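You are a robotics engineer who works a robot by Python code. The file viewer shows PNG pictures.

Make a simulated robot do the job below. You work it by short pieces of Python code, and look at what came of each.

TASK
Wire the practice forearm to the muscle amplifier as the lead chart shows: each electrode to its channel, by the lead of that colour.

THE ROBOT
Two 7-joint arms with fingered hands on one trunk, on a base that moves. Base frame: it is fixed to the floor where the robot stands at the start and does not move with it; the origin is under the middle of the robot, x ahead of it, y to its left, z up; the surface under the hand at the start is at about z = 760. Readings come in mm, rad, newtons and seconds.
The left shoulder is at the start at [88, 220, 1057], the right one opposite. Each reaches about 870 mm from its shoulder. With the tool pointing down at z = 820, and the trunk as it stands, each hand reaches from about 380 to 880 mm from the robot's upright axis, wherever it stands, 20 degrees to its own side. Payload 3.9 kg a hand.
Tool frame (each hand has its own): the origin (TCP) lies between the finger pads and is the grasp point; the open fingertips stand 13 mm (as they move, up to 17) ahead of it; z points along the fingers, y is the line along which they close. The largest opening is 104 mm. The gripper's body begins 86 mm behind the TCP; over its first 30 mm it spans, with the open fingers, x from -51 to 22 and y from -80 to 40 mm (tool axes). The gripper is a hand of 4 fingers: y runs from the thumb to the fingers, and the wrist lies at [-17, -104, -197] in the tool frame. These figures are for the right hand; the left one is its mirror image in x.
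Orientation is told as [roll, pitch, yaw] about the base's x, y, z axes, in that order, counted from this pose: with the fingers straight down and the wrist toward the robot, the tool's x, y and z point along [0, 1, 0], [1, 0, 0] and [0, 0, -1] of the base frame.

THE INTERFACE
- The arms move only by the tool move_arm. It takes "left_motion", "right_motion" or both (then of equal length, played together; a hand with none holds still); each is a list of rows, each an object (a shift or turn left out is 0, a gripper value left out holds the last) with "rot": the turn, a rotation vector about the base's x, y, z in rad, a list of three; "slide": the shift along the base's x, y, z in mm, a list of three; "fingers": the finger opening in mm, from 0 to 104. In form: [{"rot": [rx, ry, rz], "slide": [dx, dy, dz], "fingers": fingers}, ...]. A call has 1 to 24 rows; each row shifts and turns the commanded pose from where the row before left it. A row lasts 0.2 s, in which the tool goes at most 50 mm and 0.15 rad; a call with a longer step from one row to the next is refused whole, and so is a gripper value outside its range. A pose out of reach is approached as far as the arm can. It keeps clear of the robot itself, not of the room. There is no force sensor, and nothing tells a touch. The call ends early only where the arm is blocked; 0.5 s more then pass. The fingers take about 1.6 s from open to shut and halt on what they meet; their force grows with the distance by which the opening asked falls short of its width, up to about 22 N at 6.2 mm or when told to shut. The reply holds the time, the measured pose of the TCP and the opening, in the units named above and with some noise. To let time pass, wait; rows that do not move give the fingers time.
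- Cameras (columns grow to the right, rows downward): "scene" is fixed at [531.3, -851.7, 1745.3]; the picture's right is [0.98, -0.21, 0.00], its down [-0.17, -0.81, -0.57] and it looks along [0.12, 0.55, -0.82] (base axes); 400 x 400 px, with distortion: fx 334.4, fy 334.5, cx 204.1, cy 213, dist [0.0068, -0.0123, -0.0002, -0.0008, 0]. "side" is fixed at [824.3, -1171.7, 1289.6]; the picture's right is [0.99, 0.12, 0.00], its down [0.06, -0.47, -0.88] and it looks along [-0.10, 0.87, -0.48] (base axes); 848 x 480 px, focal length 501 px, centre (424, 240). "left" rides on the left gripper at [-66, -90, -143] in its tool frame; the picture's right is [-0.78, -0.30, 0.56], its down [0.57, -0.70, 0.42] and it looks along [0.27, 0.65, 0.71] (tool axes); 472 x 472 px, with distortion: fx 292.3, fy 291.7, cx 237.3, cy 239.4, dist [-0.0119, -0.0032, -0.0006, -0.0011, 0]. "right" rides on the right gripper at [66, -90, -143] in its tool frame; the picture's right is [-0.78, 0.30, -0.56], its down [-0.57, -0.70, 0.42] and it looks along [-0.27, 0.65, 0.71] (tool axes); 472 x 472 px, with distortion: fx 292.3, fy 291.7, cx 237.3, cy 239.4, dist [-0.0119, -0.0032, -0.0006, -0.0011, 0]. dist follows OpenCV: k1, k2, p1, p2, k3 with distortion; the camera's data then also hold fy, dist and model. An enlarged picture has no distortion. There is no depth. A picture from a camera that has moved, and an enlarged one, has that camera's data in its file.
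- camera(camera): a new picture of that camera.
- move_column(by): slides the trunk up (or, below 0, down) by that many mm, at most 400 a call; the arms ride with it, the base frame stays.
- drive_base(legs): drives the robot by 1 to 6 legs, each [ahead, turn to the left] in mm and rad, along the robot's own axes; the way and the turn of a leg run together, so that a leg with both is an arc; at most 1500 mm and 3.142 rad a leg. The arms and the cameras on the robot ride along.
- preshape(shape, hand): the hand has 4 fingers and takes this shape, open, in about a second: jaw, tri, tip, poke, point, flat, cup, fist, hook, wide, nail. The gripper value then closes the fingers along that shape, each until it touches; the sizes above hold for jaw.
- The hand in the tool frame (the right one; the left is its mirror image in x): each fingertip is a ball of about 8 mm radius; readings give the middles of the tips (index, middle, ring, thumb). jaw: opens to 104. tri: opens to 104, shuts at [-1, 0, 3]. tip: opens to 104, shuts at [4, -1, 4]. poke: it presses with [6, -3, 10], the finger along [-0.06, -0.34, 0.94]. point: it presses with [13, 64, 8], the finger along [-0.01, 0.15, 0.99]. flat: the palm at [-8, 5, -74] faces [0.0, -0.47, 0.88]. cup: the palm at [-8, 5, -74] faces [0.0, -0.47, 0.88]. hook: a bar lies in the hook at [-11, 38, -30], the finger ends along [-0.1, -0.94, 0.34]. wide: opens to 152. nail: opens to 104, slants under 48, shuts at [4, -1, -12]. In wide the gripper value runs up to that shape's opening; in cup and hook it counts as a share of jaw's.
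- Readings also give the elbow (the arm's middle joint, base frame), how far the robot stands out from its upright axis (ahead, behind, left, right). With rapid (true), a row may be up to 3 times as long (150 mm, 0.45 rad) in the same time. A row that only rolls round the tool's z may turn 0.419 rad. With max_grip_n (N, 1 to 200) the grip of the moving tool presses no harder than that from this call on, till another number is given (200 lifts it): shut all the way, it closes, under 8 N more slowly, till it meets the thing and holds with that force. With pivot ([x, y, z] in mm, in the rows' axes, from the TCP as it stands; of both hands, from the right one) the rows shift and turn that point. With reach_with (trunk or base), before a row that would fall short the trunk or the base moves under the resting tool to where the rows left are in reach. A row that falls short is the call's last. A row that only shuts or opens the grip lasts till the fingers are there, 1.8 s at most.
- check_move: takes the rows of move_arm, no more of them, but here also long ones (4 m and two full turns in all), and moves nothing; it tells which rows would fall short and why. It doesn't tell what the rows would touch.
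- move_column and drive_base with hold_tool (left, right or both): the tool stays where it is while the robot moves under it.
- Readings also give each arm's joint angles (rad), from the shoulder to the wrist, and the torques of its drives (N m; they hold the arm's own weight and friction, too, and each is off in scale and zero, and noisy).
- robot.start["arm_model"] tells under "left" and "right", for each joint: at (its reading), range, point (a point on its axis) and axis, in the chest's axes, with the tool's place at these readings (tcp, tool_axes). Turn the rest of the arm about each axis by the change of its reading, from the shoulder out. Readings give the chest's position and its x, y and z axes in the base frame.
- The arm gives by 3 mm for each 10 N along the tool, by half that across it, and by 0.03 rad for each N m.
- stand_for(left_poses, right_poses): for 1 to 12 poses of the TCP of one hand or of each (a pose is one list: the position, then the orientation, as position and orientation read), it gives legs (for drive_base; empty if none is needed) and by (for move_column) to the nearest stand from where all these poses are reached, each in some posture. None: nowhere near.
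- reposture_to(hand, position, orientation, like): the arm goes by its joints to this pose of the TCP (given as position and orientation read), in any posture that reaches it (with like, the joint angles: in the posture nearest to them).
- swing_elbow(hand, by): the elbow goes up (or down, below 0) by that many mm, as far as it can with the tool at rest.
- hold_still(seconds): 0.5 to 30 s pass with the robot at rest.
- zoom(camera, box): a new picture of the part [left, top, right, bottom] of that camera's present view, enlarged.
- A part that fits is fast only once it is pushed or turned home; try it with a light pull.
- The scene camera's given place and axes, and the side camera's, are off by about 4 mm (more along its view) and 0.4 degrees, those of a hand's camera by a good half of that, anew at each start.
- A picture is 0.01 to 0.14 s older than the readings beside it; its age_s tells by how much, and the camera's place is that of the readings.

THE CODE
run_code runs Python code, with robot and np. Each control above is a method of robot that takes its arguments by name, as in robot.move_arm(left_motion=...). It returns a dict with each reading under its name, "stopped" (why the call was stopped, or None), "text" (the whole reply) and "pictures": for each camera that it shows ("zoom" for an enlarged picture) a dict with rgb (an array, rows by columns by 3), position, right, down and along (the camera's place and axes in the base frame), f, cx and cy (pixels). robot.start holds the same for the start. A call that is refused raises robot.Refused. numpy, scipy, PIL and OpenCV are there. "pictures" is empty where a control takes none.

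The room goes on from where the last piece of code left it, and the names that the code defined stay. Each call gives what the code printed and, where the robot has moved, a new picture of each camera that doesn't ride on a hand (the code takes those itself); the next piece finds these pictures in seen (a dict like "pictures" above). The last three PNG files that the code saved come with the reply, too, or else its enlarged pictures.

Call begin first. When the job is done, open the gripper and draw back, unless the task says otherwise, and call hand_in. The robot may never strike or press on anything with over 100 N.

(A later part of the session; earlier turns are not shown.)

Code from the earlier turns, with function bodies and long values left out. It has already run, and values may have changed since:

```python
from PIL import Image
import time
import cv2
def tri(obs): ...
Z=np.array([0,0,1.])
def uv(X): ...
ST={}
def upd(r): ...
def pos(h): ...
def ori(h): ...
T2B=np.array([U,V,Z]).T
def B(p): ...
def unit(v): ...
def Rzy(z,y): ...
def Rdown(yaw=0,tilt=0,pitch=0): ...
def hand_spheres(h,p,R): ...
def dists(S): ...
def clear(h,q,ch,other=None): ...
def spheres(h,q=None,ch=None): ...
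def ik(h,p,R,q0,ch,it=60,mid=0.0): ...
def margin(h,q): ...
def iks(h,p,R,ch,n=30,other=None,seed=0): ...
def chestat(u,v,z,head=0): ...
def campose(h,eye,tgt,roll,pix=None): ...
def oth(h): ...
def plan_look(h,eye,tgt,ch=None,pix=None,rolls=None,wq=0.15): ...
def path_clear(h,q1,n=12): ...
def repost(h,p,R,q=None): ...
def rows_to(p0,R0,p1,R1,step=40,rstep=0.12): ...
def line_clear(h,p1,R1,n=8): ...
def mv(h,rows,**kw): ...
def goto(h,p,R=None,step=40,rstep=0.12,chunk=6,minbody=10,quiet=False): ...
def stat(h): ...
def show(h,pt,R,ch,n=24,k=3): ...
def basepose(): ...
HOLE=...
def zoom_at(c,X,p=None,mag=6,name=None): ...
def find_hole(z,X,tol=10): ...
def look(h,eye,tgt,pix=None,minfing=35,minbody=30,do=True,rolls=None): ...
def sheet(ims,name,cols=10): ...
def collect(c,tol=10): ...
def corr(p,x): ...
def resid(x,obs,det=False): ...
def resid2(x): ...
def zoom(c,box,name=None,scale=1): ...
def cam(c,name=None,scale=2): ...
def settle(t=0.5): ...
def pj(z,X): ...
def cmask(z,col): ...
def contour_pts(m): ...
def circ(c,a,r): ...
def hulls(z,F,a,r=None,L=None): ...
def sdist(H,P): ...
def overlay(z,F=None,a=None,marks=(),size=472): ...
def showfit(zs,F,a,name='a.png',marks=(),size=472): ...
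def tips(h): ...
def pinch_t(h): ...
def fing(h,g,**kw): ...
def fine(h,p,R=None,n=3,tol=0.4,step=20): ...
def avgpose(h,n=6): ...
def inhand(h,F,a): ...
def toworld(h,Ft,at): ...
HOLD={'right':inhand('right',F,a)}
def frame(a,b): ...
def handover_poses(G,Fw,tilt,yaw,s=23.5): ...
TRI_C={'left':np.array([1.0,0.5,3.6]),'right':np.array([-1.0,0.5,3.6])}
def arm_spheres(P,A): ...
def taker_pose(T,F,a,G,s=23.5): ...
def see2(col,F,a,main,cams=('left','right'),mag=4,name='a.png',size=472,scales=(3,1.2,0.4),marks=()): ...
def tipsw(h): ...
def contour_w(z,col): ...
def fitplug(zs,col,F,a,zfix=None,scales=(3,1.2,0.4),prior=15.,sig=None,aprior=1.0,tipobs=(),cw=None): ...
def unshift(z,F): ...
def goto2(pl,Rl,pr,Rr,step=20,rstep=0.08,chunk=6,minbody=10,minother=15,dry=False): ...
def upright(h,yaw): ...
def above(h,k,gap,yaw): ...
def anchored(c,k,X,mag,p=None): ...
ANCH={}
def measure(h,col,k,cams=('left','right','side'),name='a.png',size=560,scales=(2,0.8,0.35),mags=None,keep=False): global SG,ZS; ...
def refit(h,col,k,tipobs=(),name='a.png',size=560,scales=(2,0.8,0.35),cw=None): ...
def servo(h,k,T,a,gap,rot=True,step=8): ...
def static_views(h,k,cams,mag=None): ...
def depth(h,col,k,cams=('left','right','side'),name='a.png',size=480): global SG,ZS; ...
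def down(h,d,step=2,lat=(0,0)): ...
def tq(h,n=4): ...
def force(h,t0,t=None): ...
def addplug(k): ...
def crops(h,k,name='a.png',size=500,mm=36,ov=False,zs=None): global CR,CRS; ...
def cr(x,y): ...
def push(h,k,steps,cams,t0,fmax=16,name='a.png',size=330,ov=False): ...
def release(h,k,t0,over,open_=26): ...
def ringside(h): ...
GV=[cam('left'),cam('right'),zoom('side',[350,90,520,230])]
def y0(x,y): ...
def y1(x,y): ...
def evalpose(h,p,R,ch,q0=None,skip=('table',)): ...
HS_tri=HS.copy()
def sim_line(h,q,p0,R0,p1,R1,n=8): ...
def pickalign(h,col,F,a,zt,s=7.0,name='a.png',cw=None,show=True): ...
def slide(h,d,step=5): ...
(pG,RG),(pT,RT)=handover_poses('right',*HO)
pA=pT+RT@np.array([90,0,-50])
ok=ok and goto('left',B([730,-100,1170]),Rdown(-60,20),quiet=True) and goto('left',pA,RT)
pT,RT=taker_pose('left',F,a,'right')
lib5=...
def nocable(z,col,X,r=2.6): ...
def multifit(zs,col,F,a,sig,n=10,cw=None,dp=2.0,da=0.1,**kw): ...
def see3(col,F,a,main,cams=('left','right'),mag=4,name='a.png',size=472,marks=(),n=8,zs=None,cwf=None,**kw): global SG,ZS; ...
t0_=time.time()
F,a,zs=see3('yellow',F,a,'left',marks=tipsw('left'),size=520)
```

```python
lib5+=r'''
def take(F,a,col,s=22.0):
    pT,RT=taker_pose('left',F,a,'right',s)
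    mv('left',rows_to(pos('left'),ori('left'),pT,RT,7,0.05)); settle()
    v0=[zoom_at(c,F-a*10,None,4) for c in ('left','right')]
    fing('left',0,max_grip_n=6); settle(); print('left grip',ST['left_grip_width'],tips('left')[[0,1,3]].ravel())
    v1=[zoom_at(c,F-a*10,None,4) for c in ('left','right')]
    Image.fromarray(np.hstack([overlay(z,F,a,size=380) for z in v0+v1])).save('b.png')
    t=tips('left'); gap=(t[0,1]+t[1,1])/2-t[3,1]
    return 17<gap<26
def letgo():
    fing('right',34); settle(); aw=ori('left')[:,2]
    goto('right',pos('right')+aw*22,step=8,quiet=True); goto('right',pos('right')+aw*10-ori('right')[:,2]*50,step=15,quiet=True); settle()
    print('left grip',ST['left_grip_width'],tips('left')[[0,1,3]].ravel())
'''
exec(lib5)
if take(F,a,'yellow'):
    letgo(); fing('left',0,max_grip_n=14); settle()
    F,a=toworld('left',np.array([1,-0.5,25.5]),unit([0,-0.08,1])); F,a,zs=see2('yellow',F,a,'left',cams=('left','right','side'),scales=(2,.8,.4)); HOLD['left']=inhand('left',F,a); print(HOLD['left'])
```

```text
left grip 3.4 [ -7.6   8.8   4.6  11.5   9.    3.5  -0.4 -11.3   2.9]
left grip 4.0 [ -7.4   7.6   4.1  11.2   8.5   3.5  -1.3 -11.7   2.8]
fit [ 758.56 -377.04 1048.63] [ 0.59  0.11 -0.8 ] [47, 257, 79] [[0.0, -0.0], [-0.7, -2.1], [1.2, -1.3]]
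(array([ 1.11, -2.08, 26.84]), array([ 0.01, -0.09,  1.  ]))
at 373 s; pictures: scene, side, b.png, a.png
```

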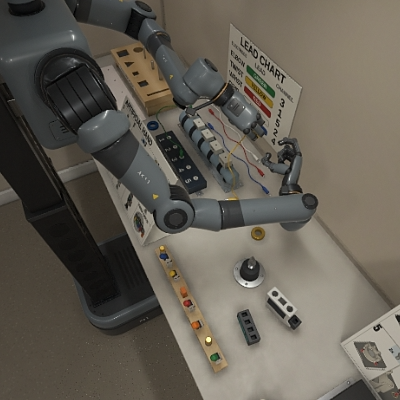

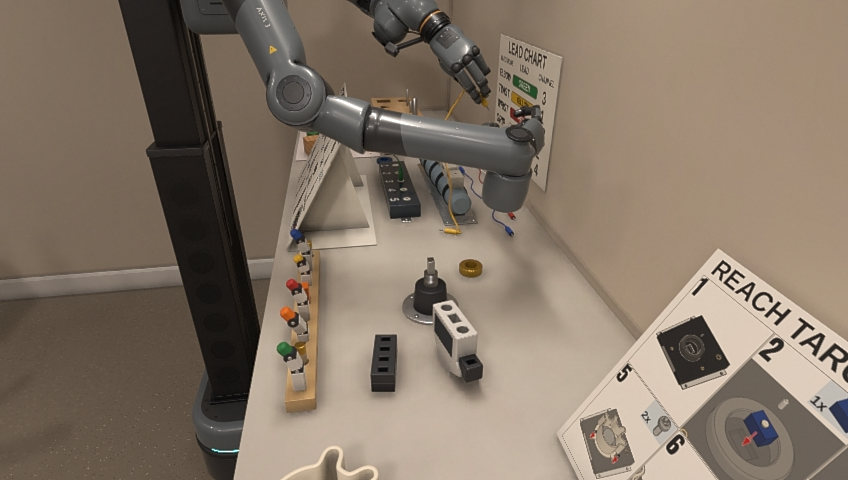

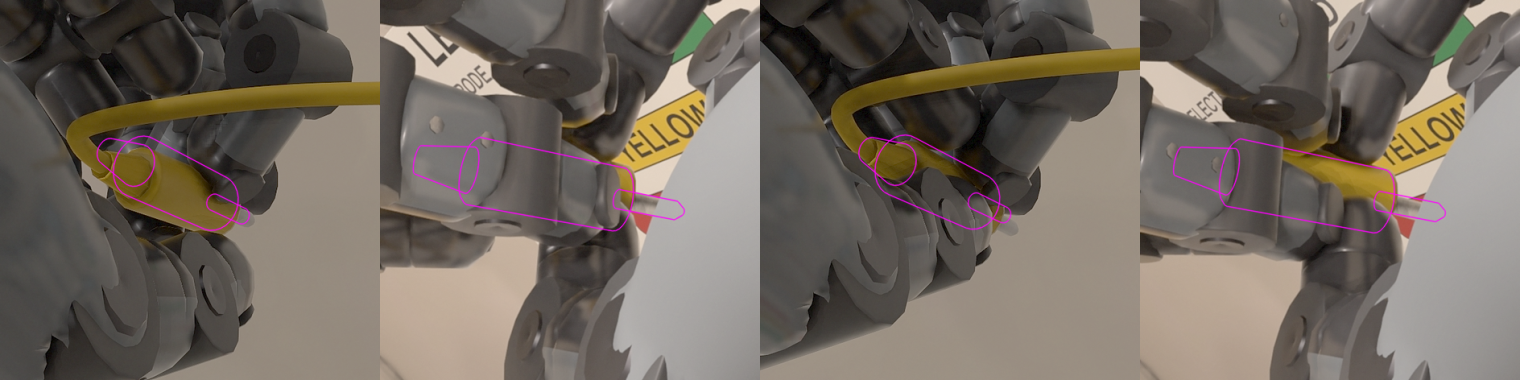

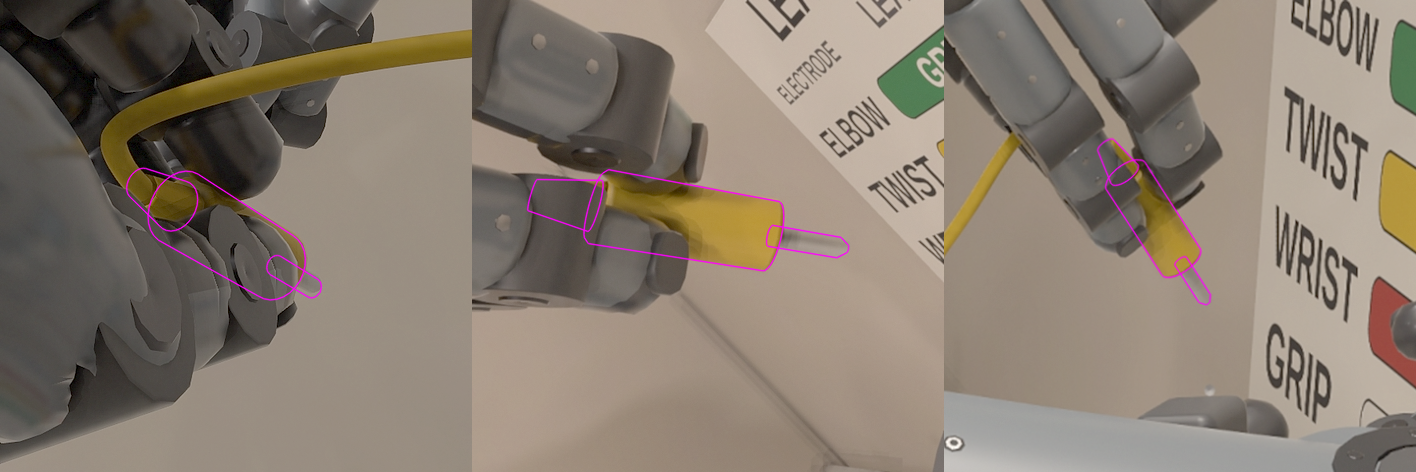

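```python
HS=HS_tri
lib5+=r'''
def blob(z,col,r=2.6,X=None):
    m=cmask(z,col); s=z['f']/np.linalg.norm(X-z['position']); D=cv2.distanceTransform(m,cv2.DIST_L2,5)/s
    sel=(D>max(3.0,D.max()*0.75))&(D<9); ys,xs=np.nonzero(sel); return (xs.mean(),ys.mean()) if len(xs) else None
def dangle_setup(col,via=None):
    goto('right',pos('right')+B([-20,-75,20]),quiet=True); goto('right',B([740,-570,1000]),Rdown(45),quiet=True)
    R1=Rdown(-60,15)
    goto('left',B(via or [740,-380,1130]),R1,step=12,quiet=True); goto('left',B([760,-385,1190]),R1,step=8,quiet=True); goto('left',B([780,-390,1215]),R1,step=6,quiet=True)
    upd(robot.preshape(shape='tri',hand='right')); fing('right',34)
    goto('right',B([750,-500,880]),Rdown(15,15)); settle(4)
def dangle_find(col):
    X=B([749,-398,870]); zs=[zoom_at('right',X,None,2.5),zoom_at('left',X,None,4)]
    b=[blob(z,col,X=X) for z in zs]; X,e=tri([(z,*p) for z,p in zip(zs,b)]); print('blob',uv(X),e)
    return see3(col,X-Z*15,-Z,'right',cams=('right','left'),n=2)
'''
exec(lib5)
dangle_setup('yellow'); F2,a2,zs=dangle_find('yellow')
```

```text
right uvz [ 750.39 -498.96  879.3 ] z [-0.07  0.25 -0.97] y [ 0.97  0.26 -0.  ] q [-0.06  0.71 -0.19  1.74  0.98 -0.89 -0.06] grip 34.4 {'body': ('spindle', 127), 'fing': ('ring', 93), 'other': 174}
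blob [ 748.65 -404.1   873.21] [0.37, 0.37]
fit [ 750.33 -403.17  854.84] [ 0.01  0.01 -1.  ] [379, 97] [[-0.0, -0.0], [3.0, -0.5]]
at 394 s; pictures: scene, side, a.png
```

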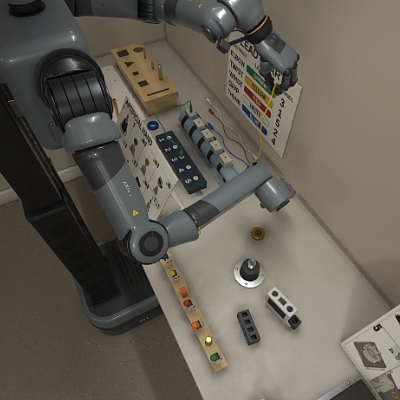

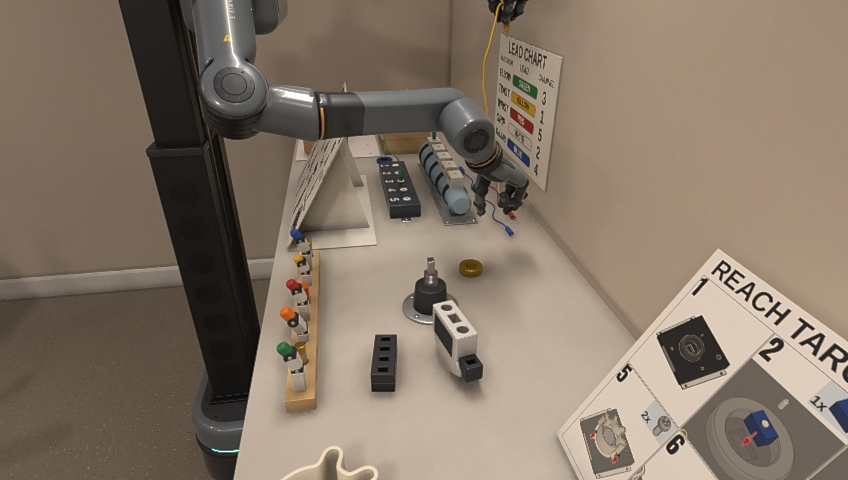

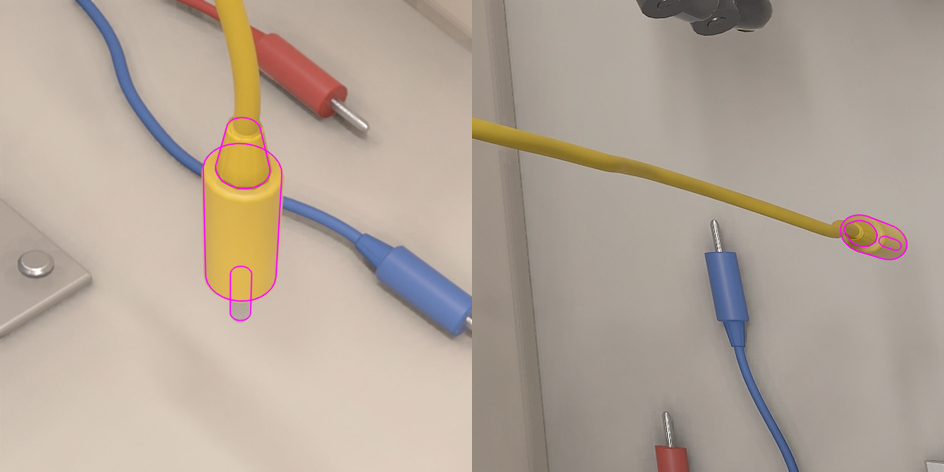

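```python
lib5+=r'''
def air_approach(col,F2,s=22.0,cwf=None):
    Rr=Rdown(15,13); pG=F2+Z*s-Rr@TRI_C['right']; side=unit(Rr[:,0]*[1,1,0])
    goto('right',pG-side*30,Rr,step=20,quiet=True); goto('right',pG,Rr,step=8,quiet=True); settle(1.5)
    F2,a2,zs=see3(col,F2,-Z,'right',cams=('right','side'),marks=tipsw('right'),n=2,name='b.png',size=420,cwf=cwf); e=inhand('right',F2-a2*s,a2)[0]-TRI_C['right']; print('err',e)
    return F2,a2,e
def air_close(e):
    slide('right',ori('right')@e); settle(0.5); fing('right',0,max_grip_n=6); settle(); fing('right',0,max_grip_n=14); settle(); print(ST['right_grip_width'],tips('right')[[0,1,3]].ravel())
'''
exec(lib5)
F2,a2,e=air_approach('yellow',F2+B([-1,-1,0.5]))
if np.linalg.norm(e)<4:
    air_close(e)
    F2,a2=toworld('right',np.array([-3.5,0,23]),unit([-0.13,-0.08,1])); F2,a2,zs=see2('yellow',F2,a2,'right',cams=('right','side'),scales=(1.5,.8,.4)); print(inhand('right',F2,a2))
```

```text
fit [ 751.28 -404.3   854.48] [-0. -0. -1.] [303, 302] [[0.0, 0.0], [-1.4, -1.8]]
err [-1.18  1.23  0.14]
2.4 [  8.5  13.5   5.  -11.    4.7   2.2   0.3  -6.7   2.2]
fit [ 752.29 -402.79  858.29] [-0.09  0.02 -1.  ] [165, 161] [[-0.0, -0.0], [1.1, 1.0]]
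(array([-2.95,  1.98, 21.6 ]), array([-0.18, -0.09,  0.98]))
at 403 s; pictures: scene, side, b.png, a.png
```

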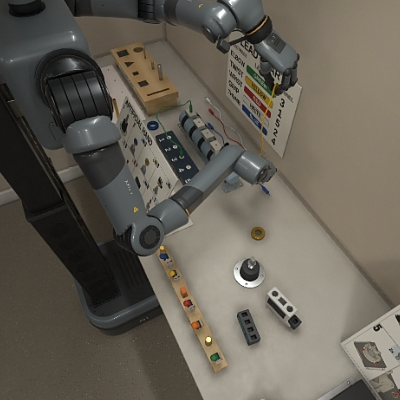

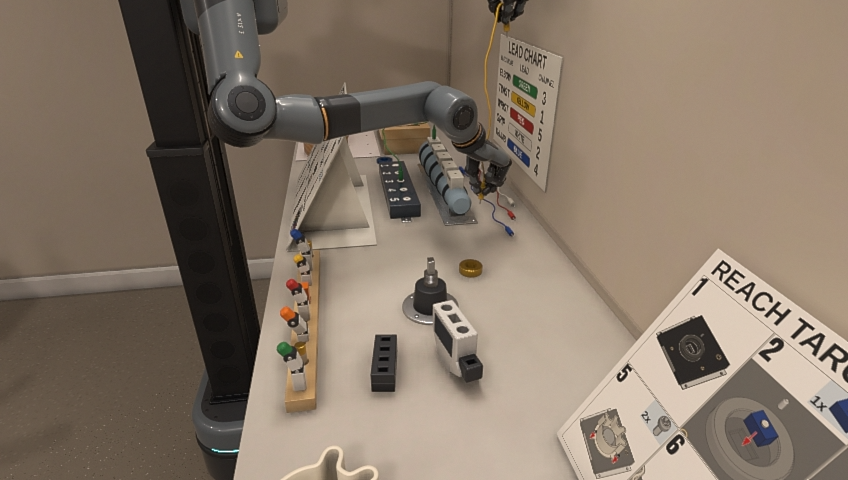

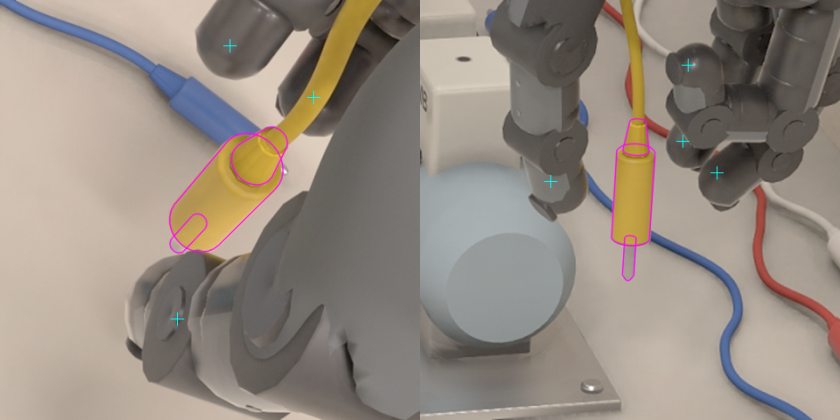

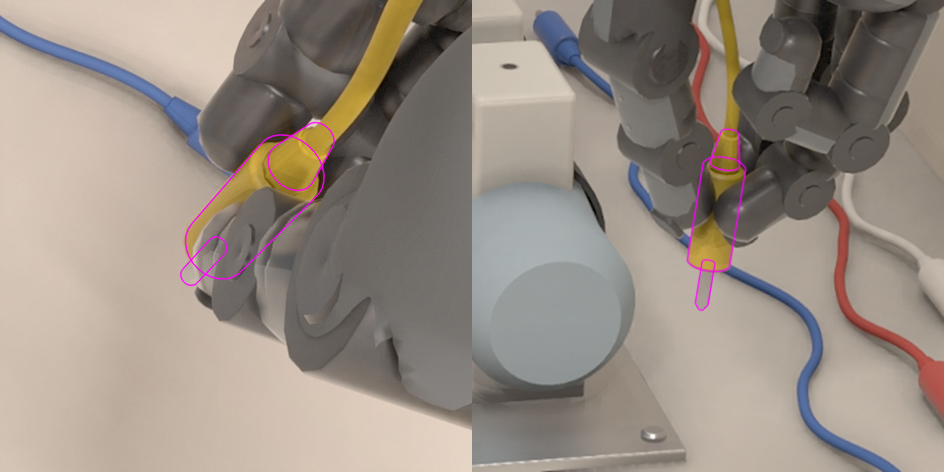

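```python
HOLD['right']=(np.array([-2.5,2.5,22.5]),unit([-0.15,-0.09,0.98]))
lib5+=r'''
def hull3d(col,views,dil=2.5,step=3):
    g=np.stack(np.meshgrid(np.arange(500,900,step),np.arange(-360,140,step),np.arange(762,1000,step),indexing='ij'),-1).reshape(-1,3).astype(np.float32); X=g@T2B.T.astype(np.float32)
    for z in views:
        I=z['rgb'].astype(np.float32)+4; r,gg,b=I[...,0],I[...,1],I[...,2]; s=I.max(2)
        m={'green':((gg-r)/s>0.1)&((gg-b)/s>0.1),'yellow':((gg-b)/s>0.33)&((r-b)/s>0.5),'red':((r-gg)/s>0.4),'blue':((b-r)/s>0.4)}[col].astype(np.uint8)
        D=cv2.distanceTransform(1-m,cv2.DIST_L2,3); P=np.round(pj(z,X)).astype(int); H,W=m.shape
        k=(P[:,0]>=0)&(P[:,0]<W)&(P[:,1]>=0)&(P[:,1]<H); X=X[k]; P=P[k]; X=X[D[P[:,1],P[:,0]]*np.linalg.norm(X-z['position'],axis=1)/z['f']<dil]
    return X@T2B
def chain(Pts,start,step=18):
    o=[np.array(start,float)]; P=Pts.copy()
    for i in range(40):
        d=np.linalg.norm(P-o[-1],axis=1); P=P[d>step*0.75]; d=d[d>step*0.75]
        if len(P)==0 or d.min()>45: break
        c=P[d.argmin()]; o.append(P[np.linalg.norm(P-c,axis=1)<8].mean(0))
    return np.round(o)
'''
exec(lib5)
Gc=hull3d('green',GV); print(len(Gc)); GC=chain(Gc,HOLE['3']+[0,0,30]); print(GC.astype(int).tolist())
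```

```text
2307
[[614, -123, 826], [613, -137, 821], [612, -124, 810], [615, -109, 807], [618, -104, 822], [613, -108, 837], [612, -122, 846], [610, -137, 841], [610, -150, 837], [604, -119, 859], [593, -110, 868], [586, -98, 877], [580, -84, 881], [581, -71, 891], [581, -58, 881], [581, -71, 871], [581, -45, 872], [583, -40, 888], [582, -27, 896], [584, -22, 910], [584, -36, 912], [582, -51, 900], [581, -28, 877], [582, -12, 885], [583, -3, 899], [586, 13, 901], [586, 26, 892], [597, 39, 895], [611, 48, 897], [627, 52, 900], [644, 50, 902], [659, 42, 902], [674, 34, 903], [690, 27, 904], [706, 24, 908], [722, 25, 914], [731, 27, 899], [731, 33, 884], [730, 21, 876], [733, 31, 865], [722, -1, 887]]
at 403 s; pictures: none, as the robot has not moved
```

```python
pl,Rl=above('left','TWIST',22,-50); pr,Rr=B([640,-250,935]),upright('right',65)
ok=goto2(B([750,-250,1130]),Rdown(-55,5),B([720,-430,960]),Rdown(30,15))
ok=ok and goto2(B([731,-90,1030]),Rl,B([680,-320,980]),Rdown(55,15))
print(uv(ST['right_elbow'])); r=upd(robot.swing_elbow(hand='right',by=70)); print(goto2(pl,Rl,pr,Rr,dry=True))
ok=ok and goto2(pl,Rl,pr,Rr); stat('left'); stat('right'); settle()
ANCH.clear(); T,a=measure('left','yellow','TWIST',size=480)
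Image.fromarray(np.hstack([cam('left')['rgb'],cam('right')['rgb']])).save('c.png')
```

```text
[ 358.13 -602.85 1139.5 ]
{'ok': True, 'mg': 0.3, 'body': ('sign', 50), 'fing': ('pELBOW', 28), 'other': 175}
left uvz [731.52 -39.87 920.5 ] z [ 0.05 -0.08 -1.  ] y [ 0.64 -0.76  0.09] q [ 0.27  1.03 -0.85  2.02  0.83 -0.62  0.06] grip 3.5 {'body': ('pELBOW', 66), 'fing': ('pELBOW', 24), 'other': 179}
right uvz [ 639.08 -249.82  934.7 ] z [-0.1   0.15 -0.98] y [0.43 0.9  0.09] q [ 0.19  0.93 -0.81  2.18  1.03 -0.83 -0.21] grip 0.2 {'body': ('sign', 49), 'fing': ('elec', 93), 'other': 179}
[('left', [1.5, 1.1]), ('right', [1.3, 0.0]), ('side', [0.1, 0.1])]
tip-hole [ 3.01  3.94 20.95] axis [ 0.02 -0.01 -1.  ] inl [101, 125, 104] off [[-0.1, -0.1], [-0.2, 0.1], [-0.0, -0.1]] inhand [ 3.22 -2.31 26.51] [ 0.03 -0.07  1.  ]
at 412 s; pictures: scene, side, a.png, c.png
```

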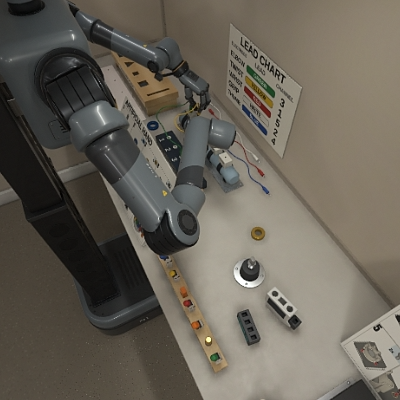

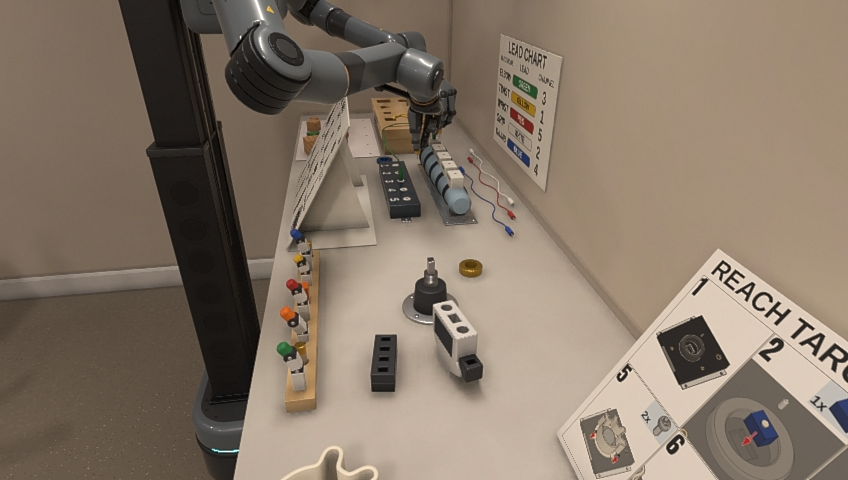

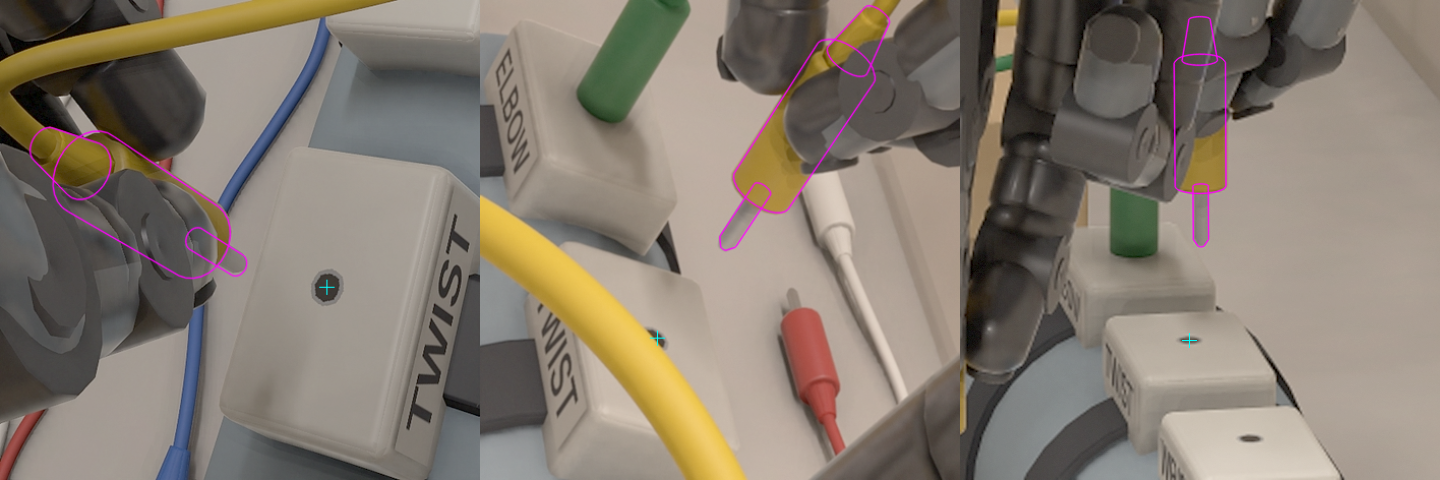

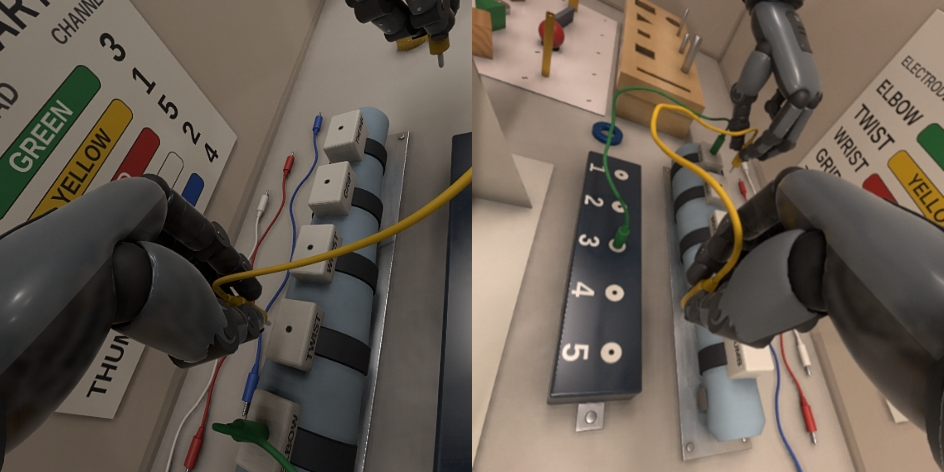

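```python
fing('left',0,max_grip_n=22); goto('right',pos('right')+B([-18,-10,0]),step=8,quiet=True)
servo('left','TWIST',T,a,10); ANCH.clear(); T,a=measure('left','yellow','TWIST',size=480,scales=(1.2,.6,.35),name='b.png')
servo('left','TWIST',T,a,7,rot=False); T,a=measure('left','yellow','TWIST',size=480,scales=(.8,.35),keep=True)
```

```text
cmd [ -2.02  -4.21 -10.91] read [ -2.67  -5.26 -11.6 ]
[('left', [0.1, -0.2]), ('right', [-0.7, 1.0]), ('side', [0.2, 0.0])]
tip-hole [-0.76 -0.47 10.09] axis [-0.02  0.01 -1.  ] inl [208, 72, 169] off [[-0.1, -0.1], [0.0, 0.1], [-0.1, -0.0]] inhand [ 3.54 -2.66 25.82] [ 0.01 -0.1   1.  ]
cmd [ 0.76  0.47 -3.09] read [ 0.79  0.92 -1.7 ]
[('left', [1.4, -0.3]), ('right', [-0.2, 0.9]), ('side', [0.2, 0.0])]
tip-hole [0.3  0.35 6.85] axis [-0.02  0.01 -1.  ] inl [235, 73, 169] off [[-0.1, -0.1], [-0.2, 0.1], [0.0, -0.1]] inhand [ 3.67 -2.54 27.37] [ 0.02 -0.1   0.99]
at 416 s; pictures: scene, side, b.png, a.png
```

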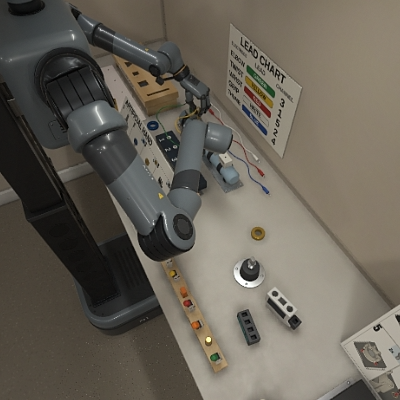

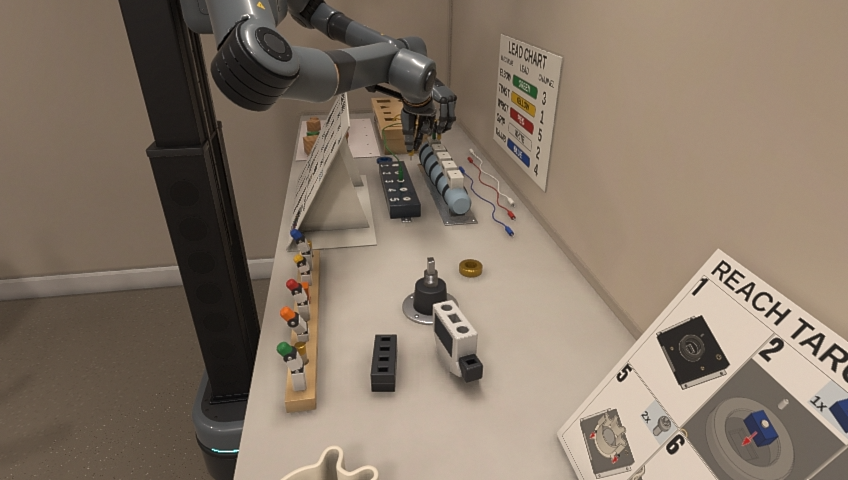

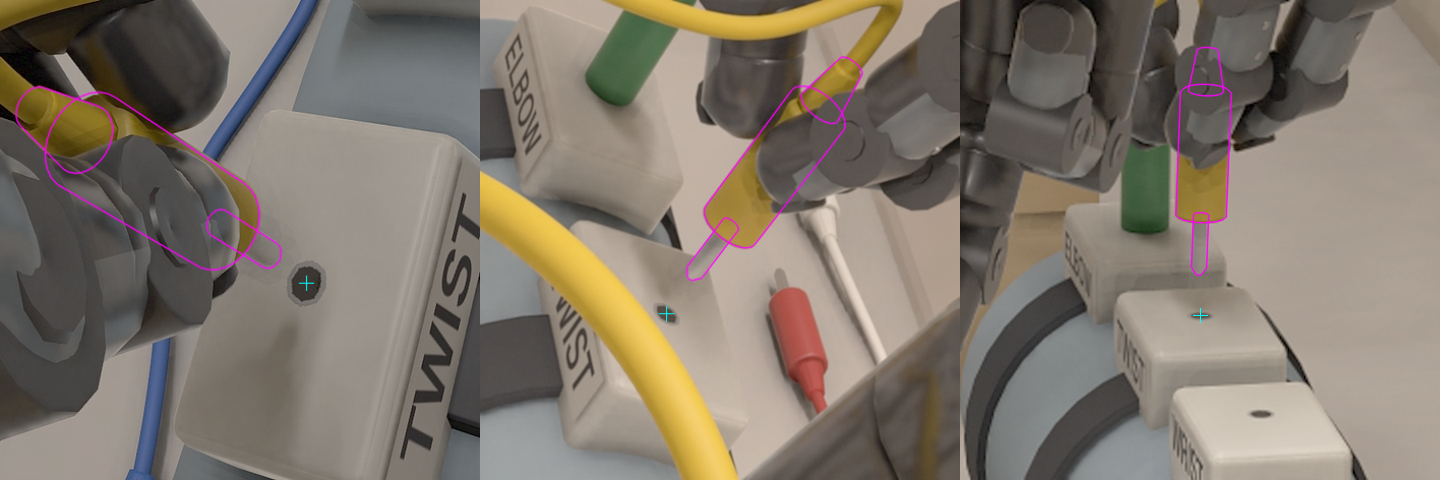

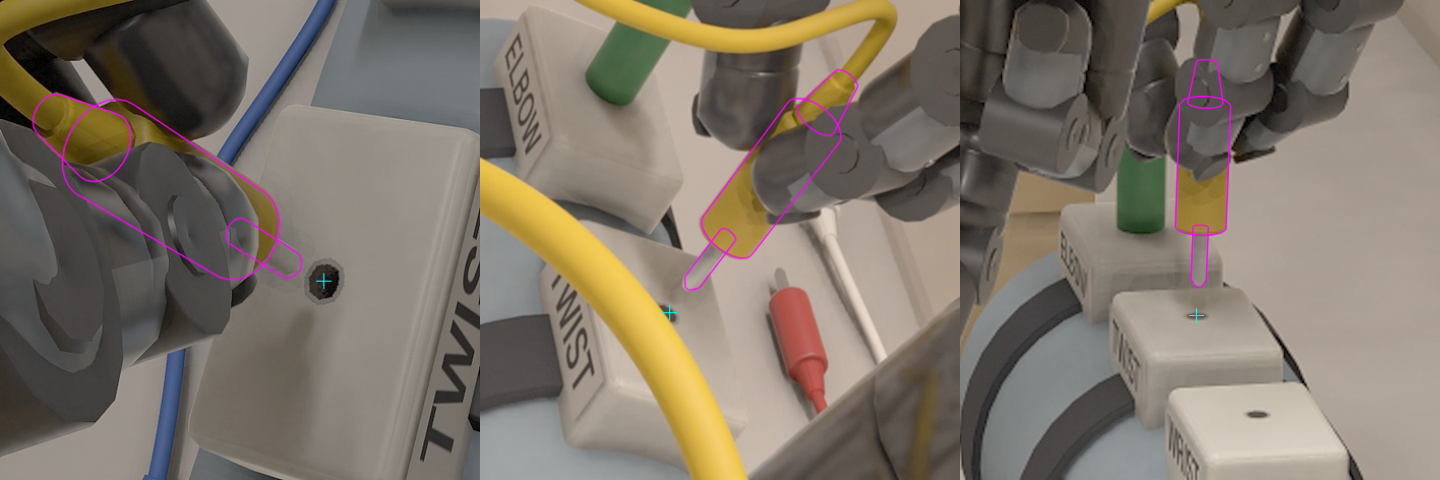

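```python
lib5+=r'''
def insert(h,k,T,cams,size=330):
    e=uv(T)-HOLE[k]; down(h,max(e[2]-2.5,0.3),lat=(-e[0],-e[1])); t0=np.array(ST[h+'_joint torques'],float); t0=(t0+tq(h,2)*2)/3; dep=-(e[2]-max(e[2]-2.5,0.3)); ims=[]
    for d,fm in [(3-dep,3.2),(3,5.5),(7,13),(4,13),(3,13),(1.5,15)]:
        down(h,d); dep+=d; f=force(h,t0); print('cmd depth',round(dep,1),'z',round(uv(pos(h))[2],1),'F',f,'grip',ST[h+'_grip_width'])
        if dep<4 or dep>12 or f[2]>fm: ims.append(np.vstack([overlay(z,B(HOLE[k]) if dep>12 else None,-Z,size=size) for z in static_views(h,k,cams)]))
        if f[2]>fm: break
    ims=ims[:2]+ims[2:][-2:]; Image.fromarray(np.hstack(ims)).save('a.png'); return t0,dep
'''
exec(lib5)
t0,dep=insert('left','TWIST',T-B([0.1,0.1,0]),('right','side'))
```

```text
cmd depth 3.0 z 897.1 F [-0.1  -0.55 -0.78] grip 3.8
cmd depth 6.0 z 894.5 F [ 0.07 -0.13  1.14] grip 4.0
cmd depth 13.0 z 890.6 F [0.26 0.28 4.58] grip 4.0
cmd depth 17.0 z 888.5 F [0.49 0.89 7.91] grip 4.4
cmd depth 20.0 z 888.8 F [ 0.02  1.51 11.68] grip 4.5
cmd depth 21.5 z 887.3 F [-0.62  2.29 14.24] grip 4.6
at 425 s; pictures: scene, side, a.png
```

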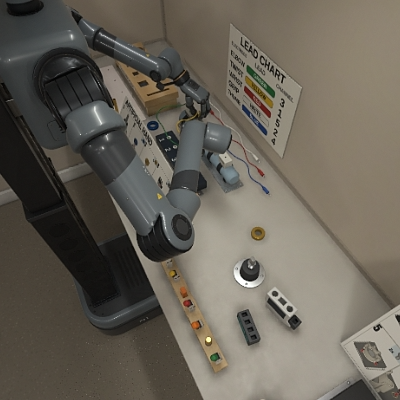

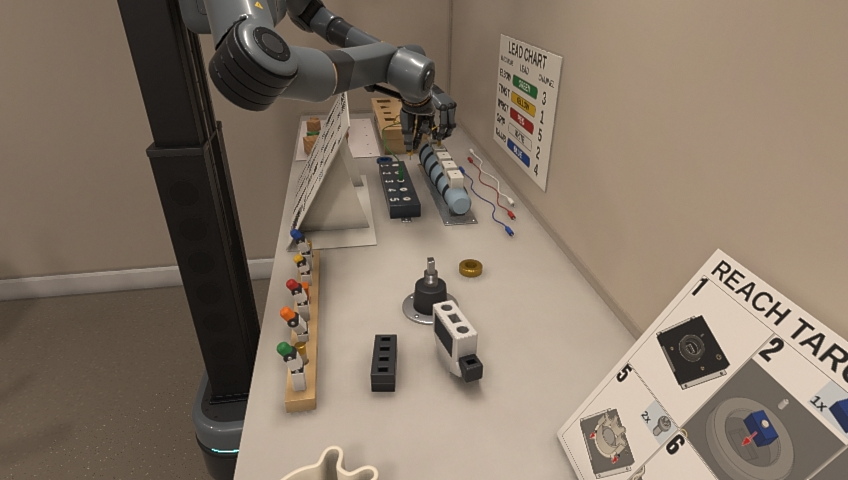

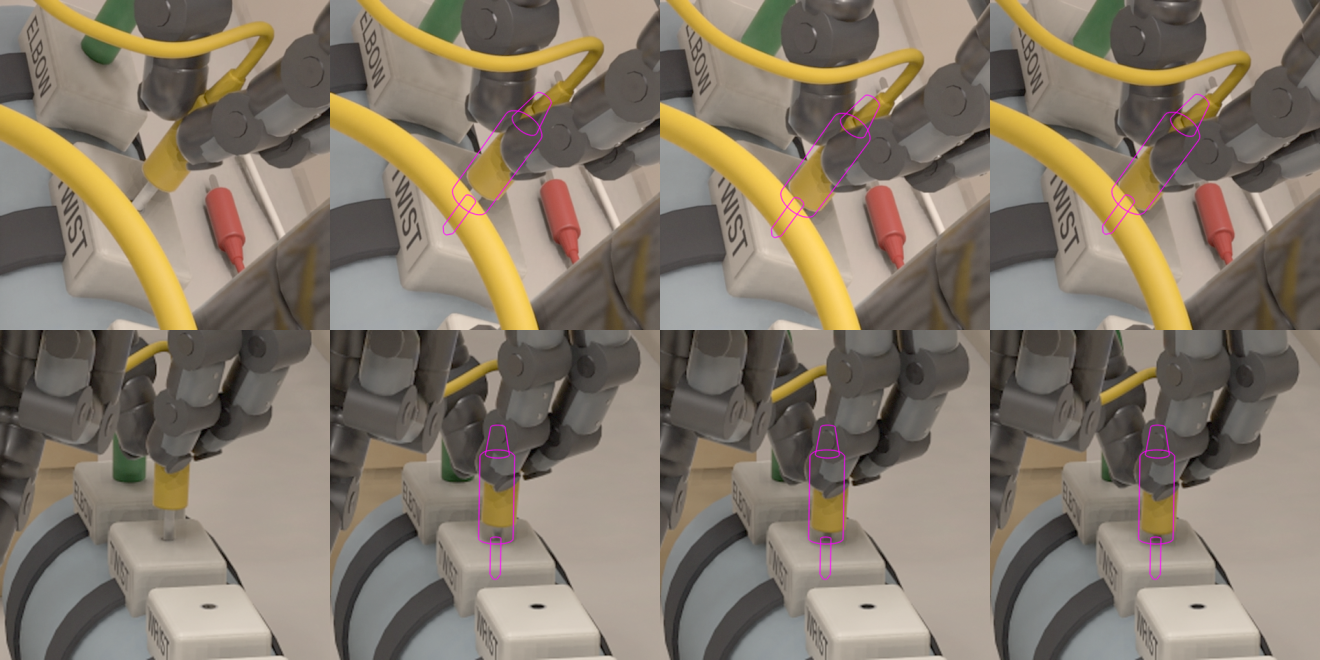

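```python
ims=[]
for d,lat in [(-0.5,(-1.2,1.2)),(1.5,(-0.5,0.5)),(1.5,(0,0))]:
    down('left',d,lat=lat); dep+=d; f=force('left',t0); print(dep,uv(pos('left')),f)
    ims.append(np.vstack([overlay(z,B(HOLE['TWIST']),-Z,size=380) for z in static_views('left','TWIST',('right','side'))]))
    if f[2]>17: break
Image.fromarray(np.hstack(ims)).save('a.png')
```

```text
21.0 [728.81 -44.19 884.2 ] [0.79 0.75 8.06]
22.5 [728.67 -43.94 884.1 ] [ 1.46 -0.55  9.09]
24.0 [728.65 -44.03 884.  ] [ 1.21  1.12 12.22]
at 428 s; pictures: scene, side, a.png
```

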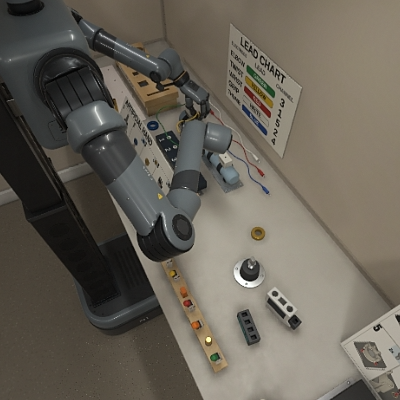

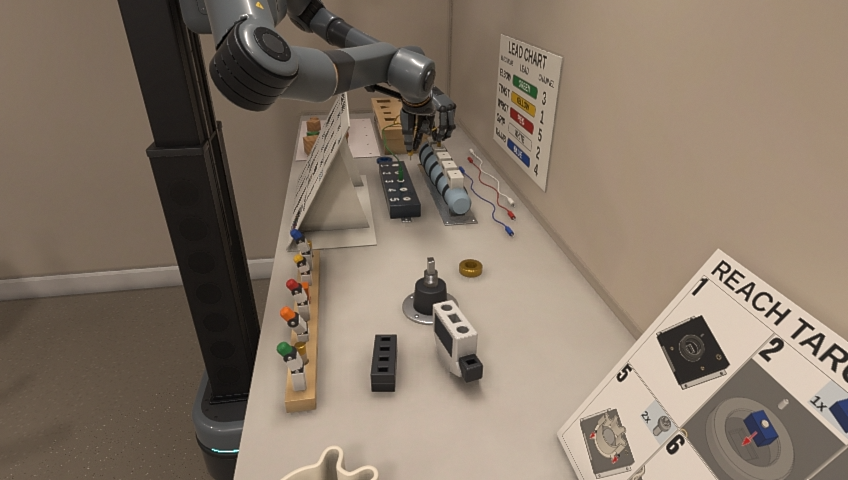

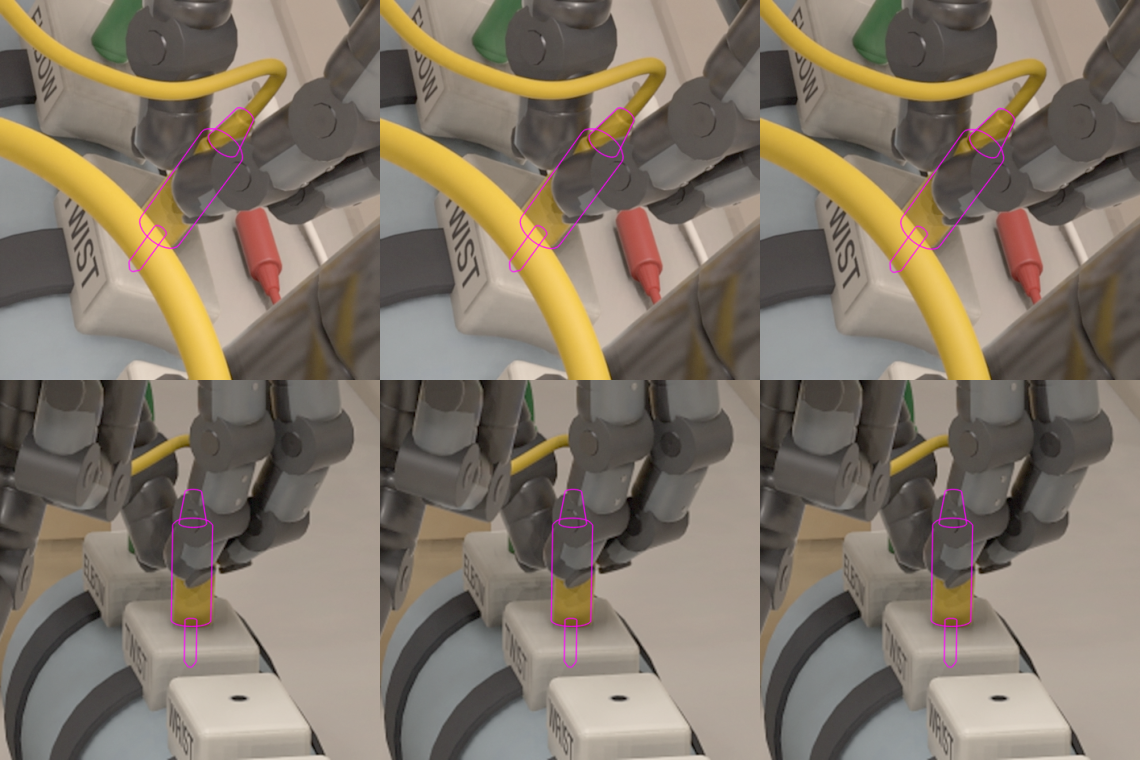

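```python
lib5+=r'''
def ydir(h): return unit(uv(ori(h)[:,1])*[1,1,0])[:2]
def insert(h,k,T,cams,size=330):
    e=uv(T)-HOLE[k]; down(h,max(e[2]-2.5,0.3),lat=(-e[0],-e[1])); t0=np.array(ST[h+'_joint torques'],float); t0=(t0+tq(h,2)*2)/3; dep=-(e[2]-max(e[2]-2.5,0.3)); ims=[]; y=ydir(h)
    for d,fm,c in [(3-dep,3.2,0),(3,5.5,0),(7,13,0.5),(4,14,0.7),(3,14,0.5),(2,15,0.3)]:
        down(h,d,lat=-y*c); dep+=d; f=force(h,t0); print('cmd depth',round(dep,1),'z',round(uv(pos(h))[2],1),'F',f,'grip',ST[h+'_grip_width'])
        if dep<4 or dep>12 or f[2]>fm: ims.append(np.vstack([overlay(z,B(HOLE[k]) if dep>12 else None,-Z,size=size) for z in static_views(h,k,cams)]))
        if f[2]>fm: break
    ims=ims[:2]+ims[2:][-2:]; Image.fromarray(np.hstack(ims)).save('a.png'); return t0,dep
def release(h,k,t0,open_=26):
    f=force(h,t0); over=max(0,f[2]*0.55); down(h,-over,lat=ydir(h)*1.7); f1=force(h,t0); up=max(0.5,min(3.5,(f1[2]+2.2)*0.6)); down(h,-up); f2=force(h,t0); z=uv(pos(h))[2]; down(h,1.5); fing(h,open_); settle(); print('unloaded',f1,'pull',f2,'z',round(z,1))
'''
exec(lib5)
release('left','TWIST',t0,24)
goto('left',pos('left')+ringside('left')*14+Z*25,step=8,quiet=True); goto('left',pos('left')+ringside('left')*20+Z*70,step=15,quiet=True); addplug('TWIST')
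goto('left',B([760,120,1050]),quiet=True)
b=look('left',[640,190,1010],HOLE['1'],pix=(380,130),do=False,minfing=50); print(b and (b[1],uv(b[2]),b[4]))
zs=static_views('left','TWIST',('right','side')); showfit(zs,B(HOLE['TWIST']),-Z,size=400)
Image.fromarray(np.hstack([cam('left')['rgb'],cam('right')['rgb']])).save('c.png')
```

```text
unloaded [1.1  0.19 0.9 ] pull [ 2.01  0.7  -2.83] z 886.3
(np.int64(105), array([652.91,  11.95, 977.81]), {'ok': True, 'mg': 0.01, 'body': ('sign', 82), 'fing': ('pELBOW', 63), 'other': 267})
at 439 s; pictures: scene, side, a.png, c.png
```

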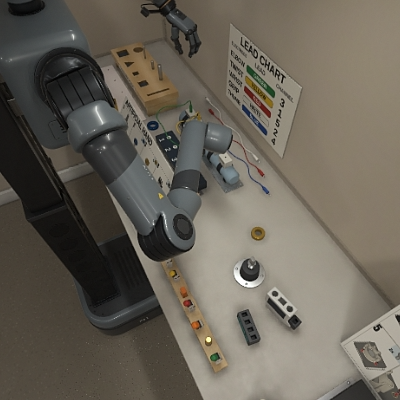

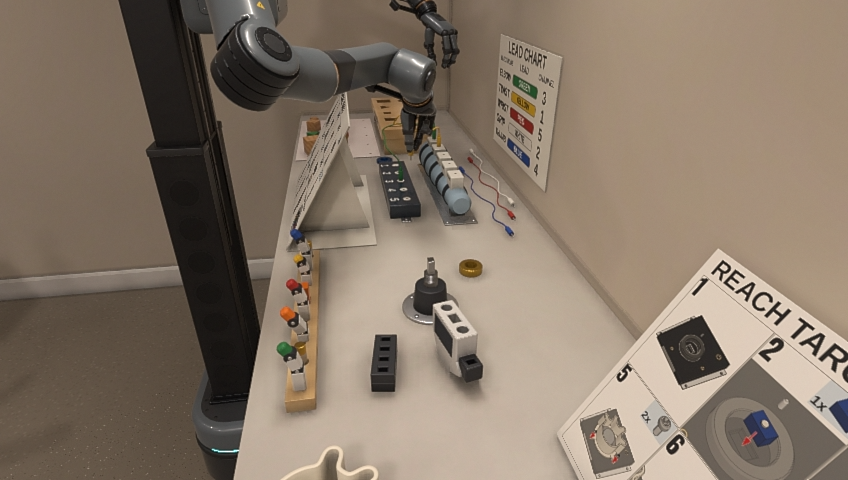

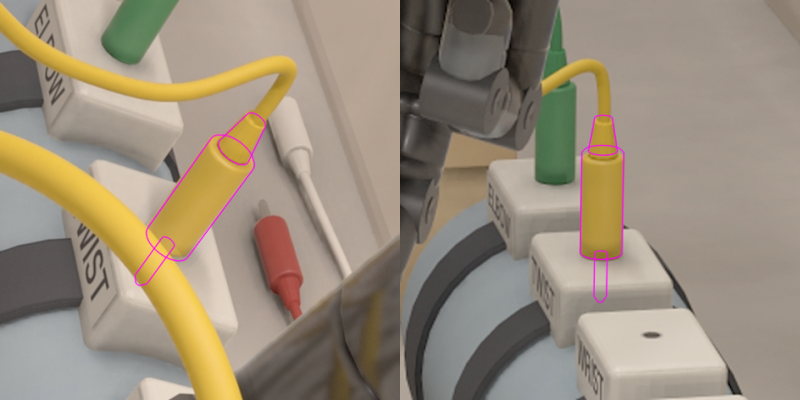

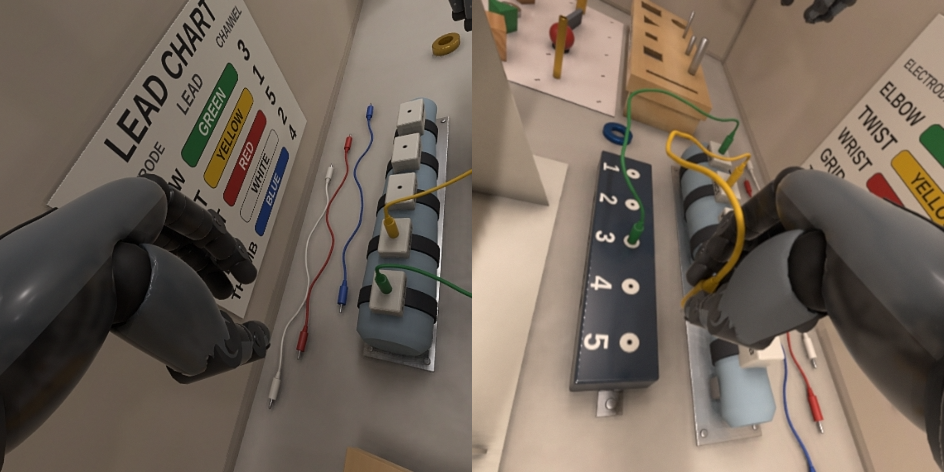

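```python
RLOOK=Rzy([0.63,-0.48,-0.61],[-0.66,-0.74,-0.1]); p=B([690,135,995]); print(line_clear('left',p,RLOOK)); goto('left',p,RLOOK)
pr,Rr=above('right','1',0,88); print(line_clear('right',pr+Z*110,Rr))
goto('right',B([620,-130,950]),Rr,step=15,quiet=True); print(uv(ST['right_elbow'])); r=upd(robot.swing_elbow(hand='right',by=60)); stat('right')
goto('right',pr+Z*105,Rr,step=12); print(line_clear('right',pr-Z*18,Rr)); settle()
Image.fromarray(np.hstack([cam('left')['rgb'],cam('right')['rgb']])).save('c.png'); zoom('side',[350,90,520,230],'b.png')
```

```text
{'ok': True, 'mg': 0.29, 'body': ('pegs', 111), 'fing': ('pELBOW', 100), 'other': 360}
left uvz [689.63 134.96 996.1 ] z [ 0.63 -0.48 -0.61] y [-0.66 -0.74 -0.1 ] q [-0.18  1.22 -0.04  1.84  2.17 -1.22 -2.69] grip 25.3 {'body': ('pegs', 112), 'fing': ('pELBOW', 103), 'other': 374}
{'ok': True, 'mg': 0.3, 'body': ('sign', 26), 'fing': ('p3', 61), 'other': 95}
[ 467.28 -547.61 1142.8 ]
right uvz [ 621.41 -129.62  950.7 ] z [-0.15  0.1  -0.98] y [0.05 0.99 0.09] q [ 0.73  0.78 -1.22  2.04  1.27 -0.81 -0.28] grip 1.1 {'body': ('sign', 76), 'fing': ('p3', 74), 'other': 218}
right uvz [614.35  -5.52 939.5 ] z [-0.15  0.1  -0.98] y [0.05 0.99 0.1 ] q [ 0.81  0.39 -1.3   1.77  1.08 -0.81 -0.11] grip 0.3 {'body': ('sign', 62), 'fing': ('pELBOW', 70), 'other': 95}
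{'ok': True, 'mg': 0.64, 'body': ('sign', 26), 'fing': ('amp', 1), 'other': 97}
at 451 s; pictures: scene, side, c.png, b.png
```

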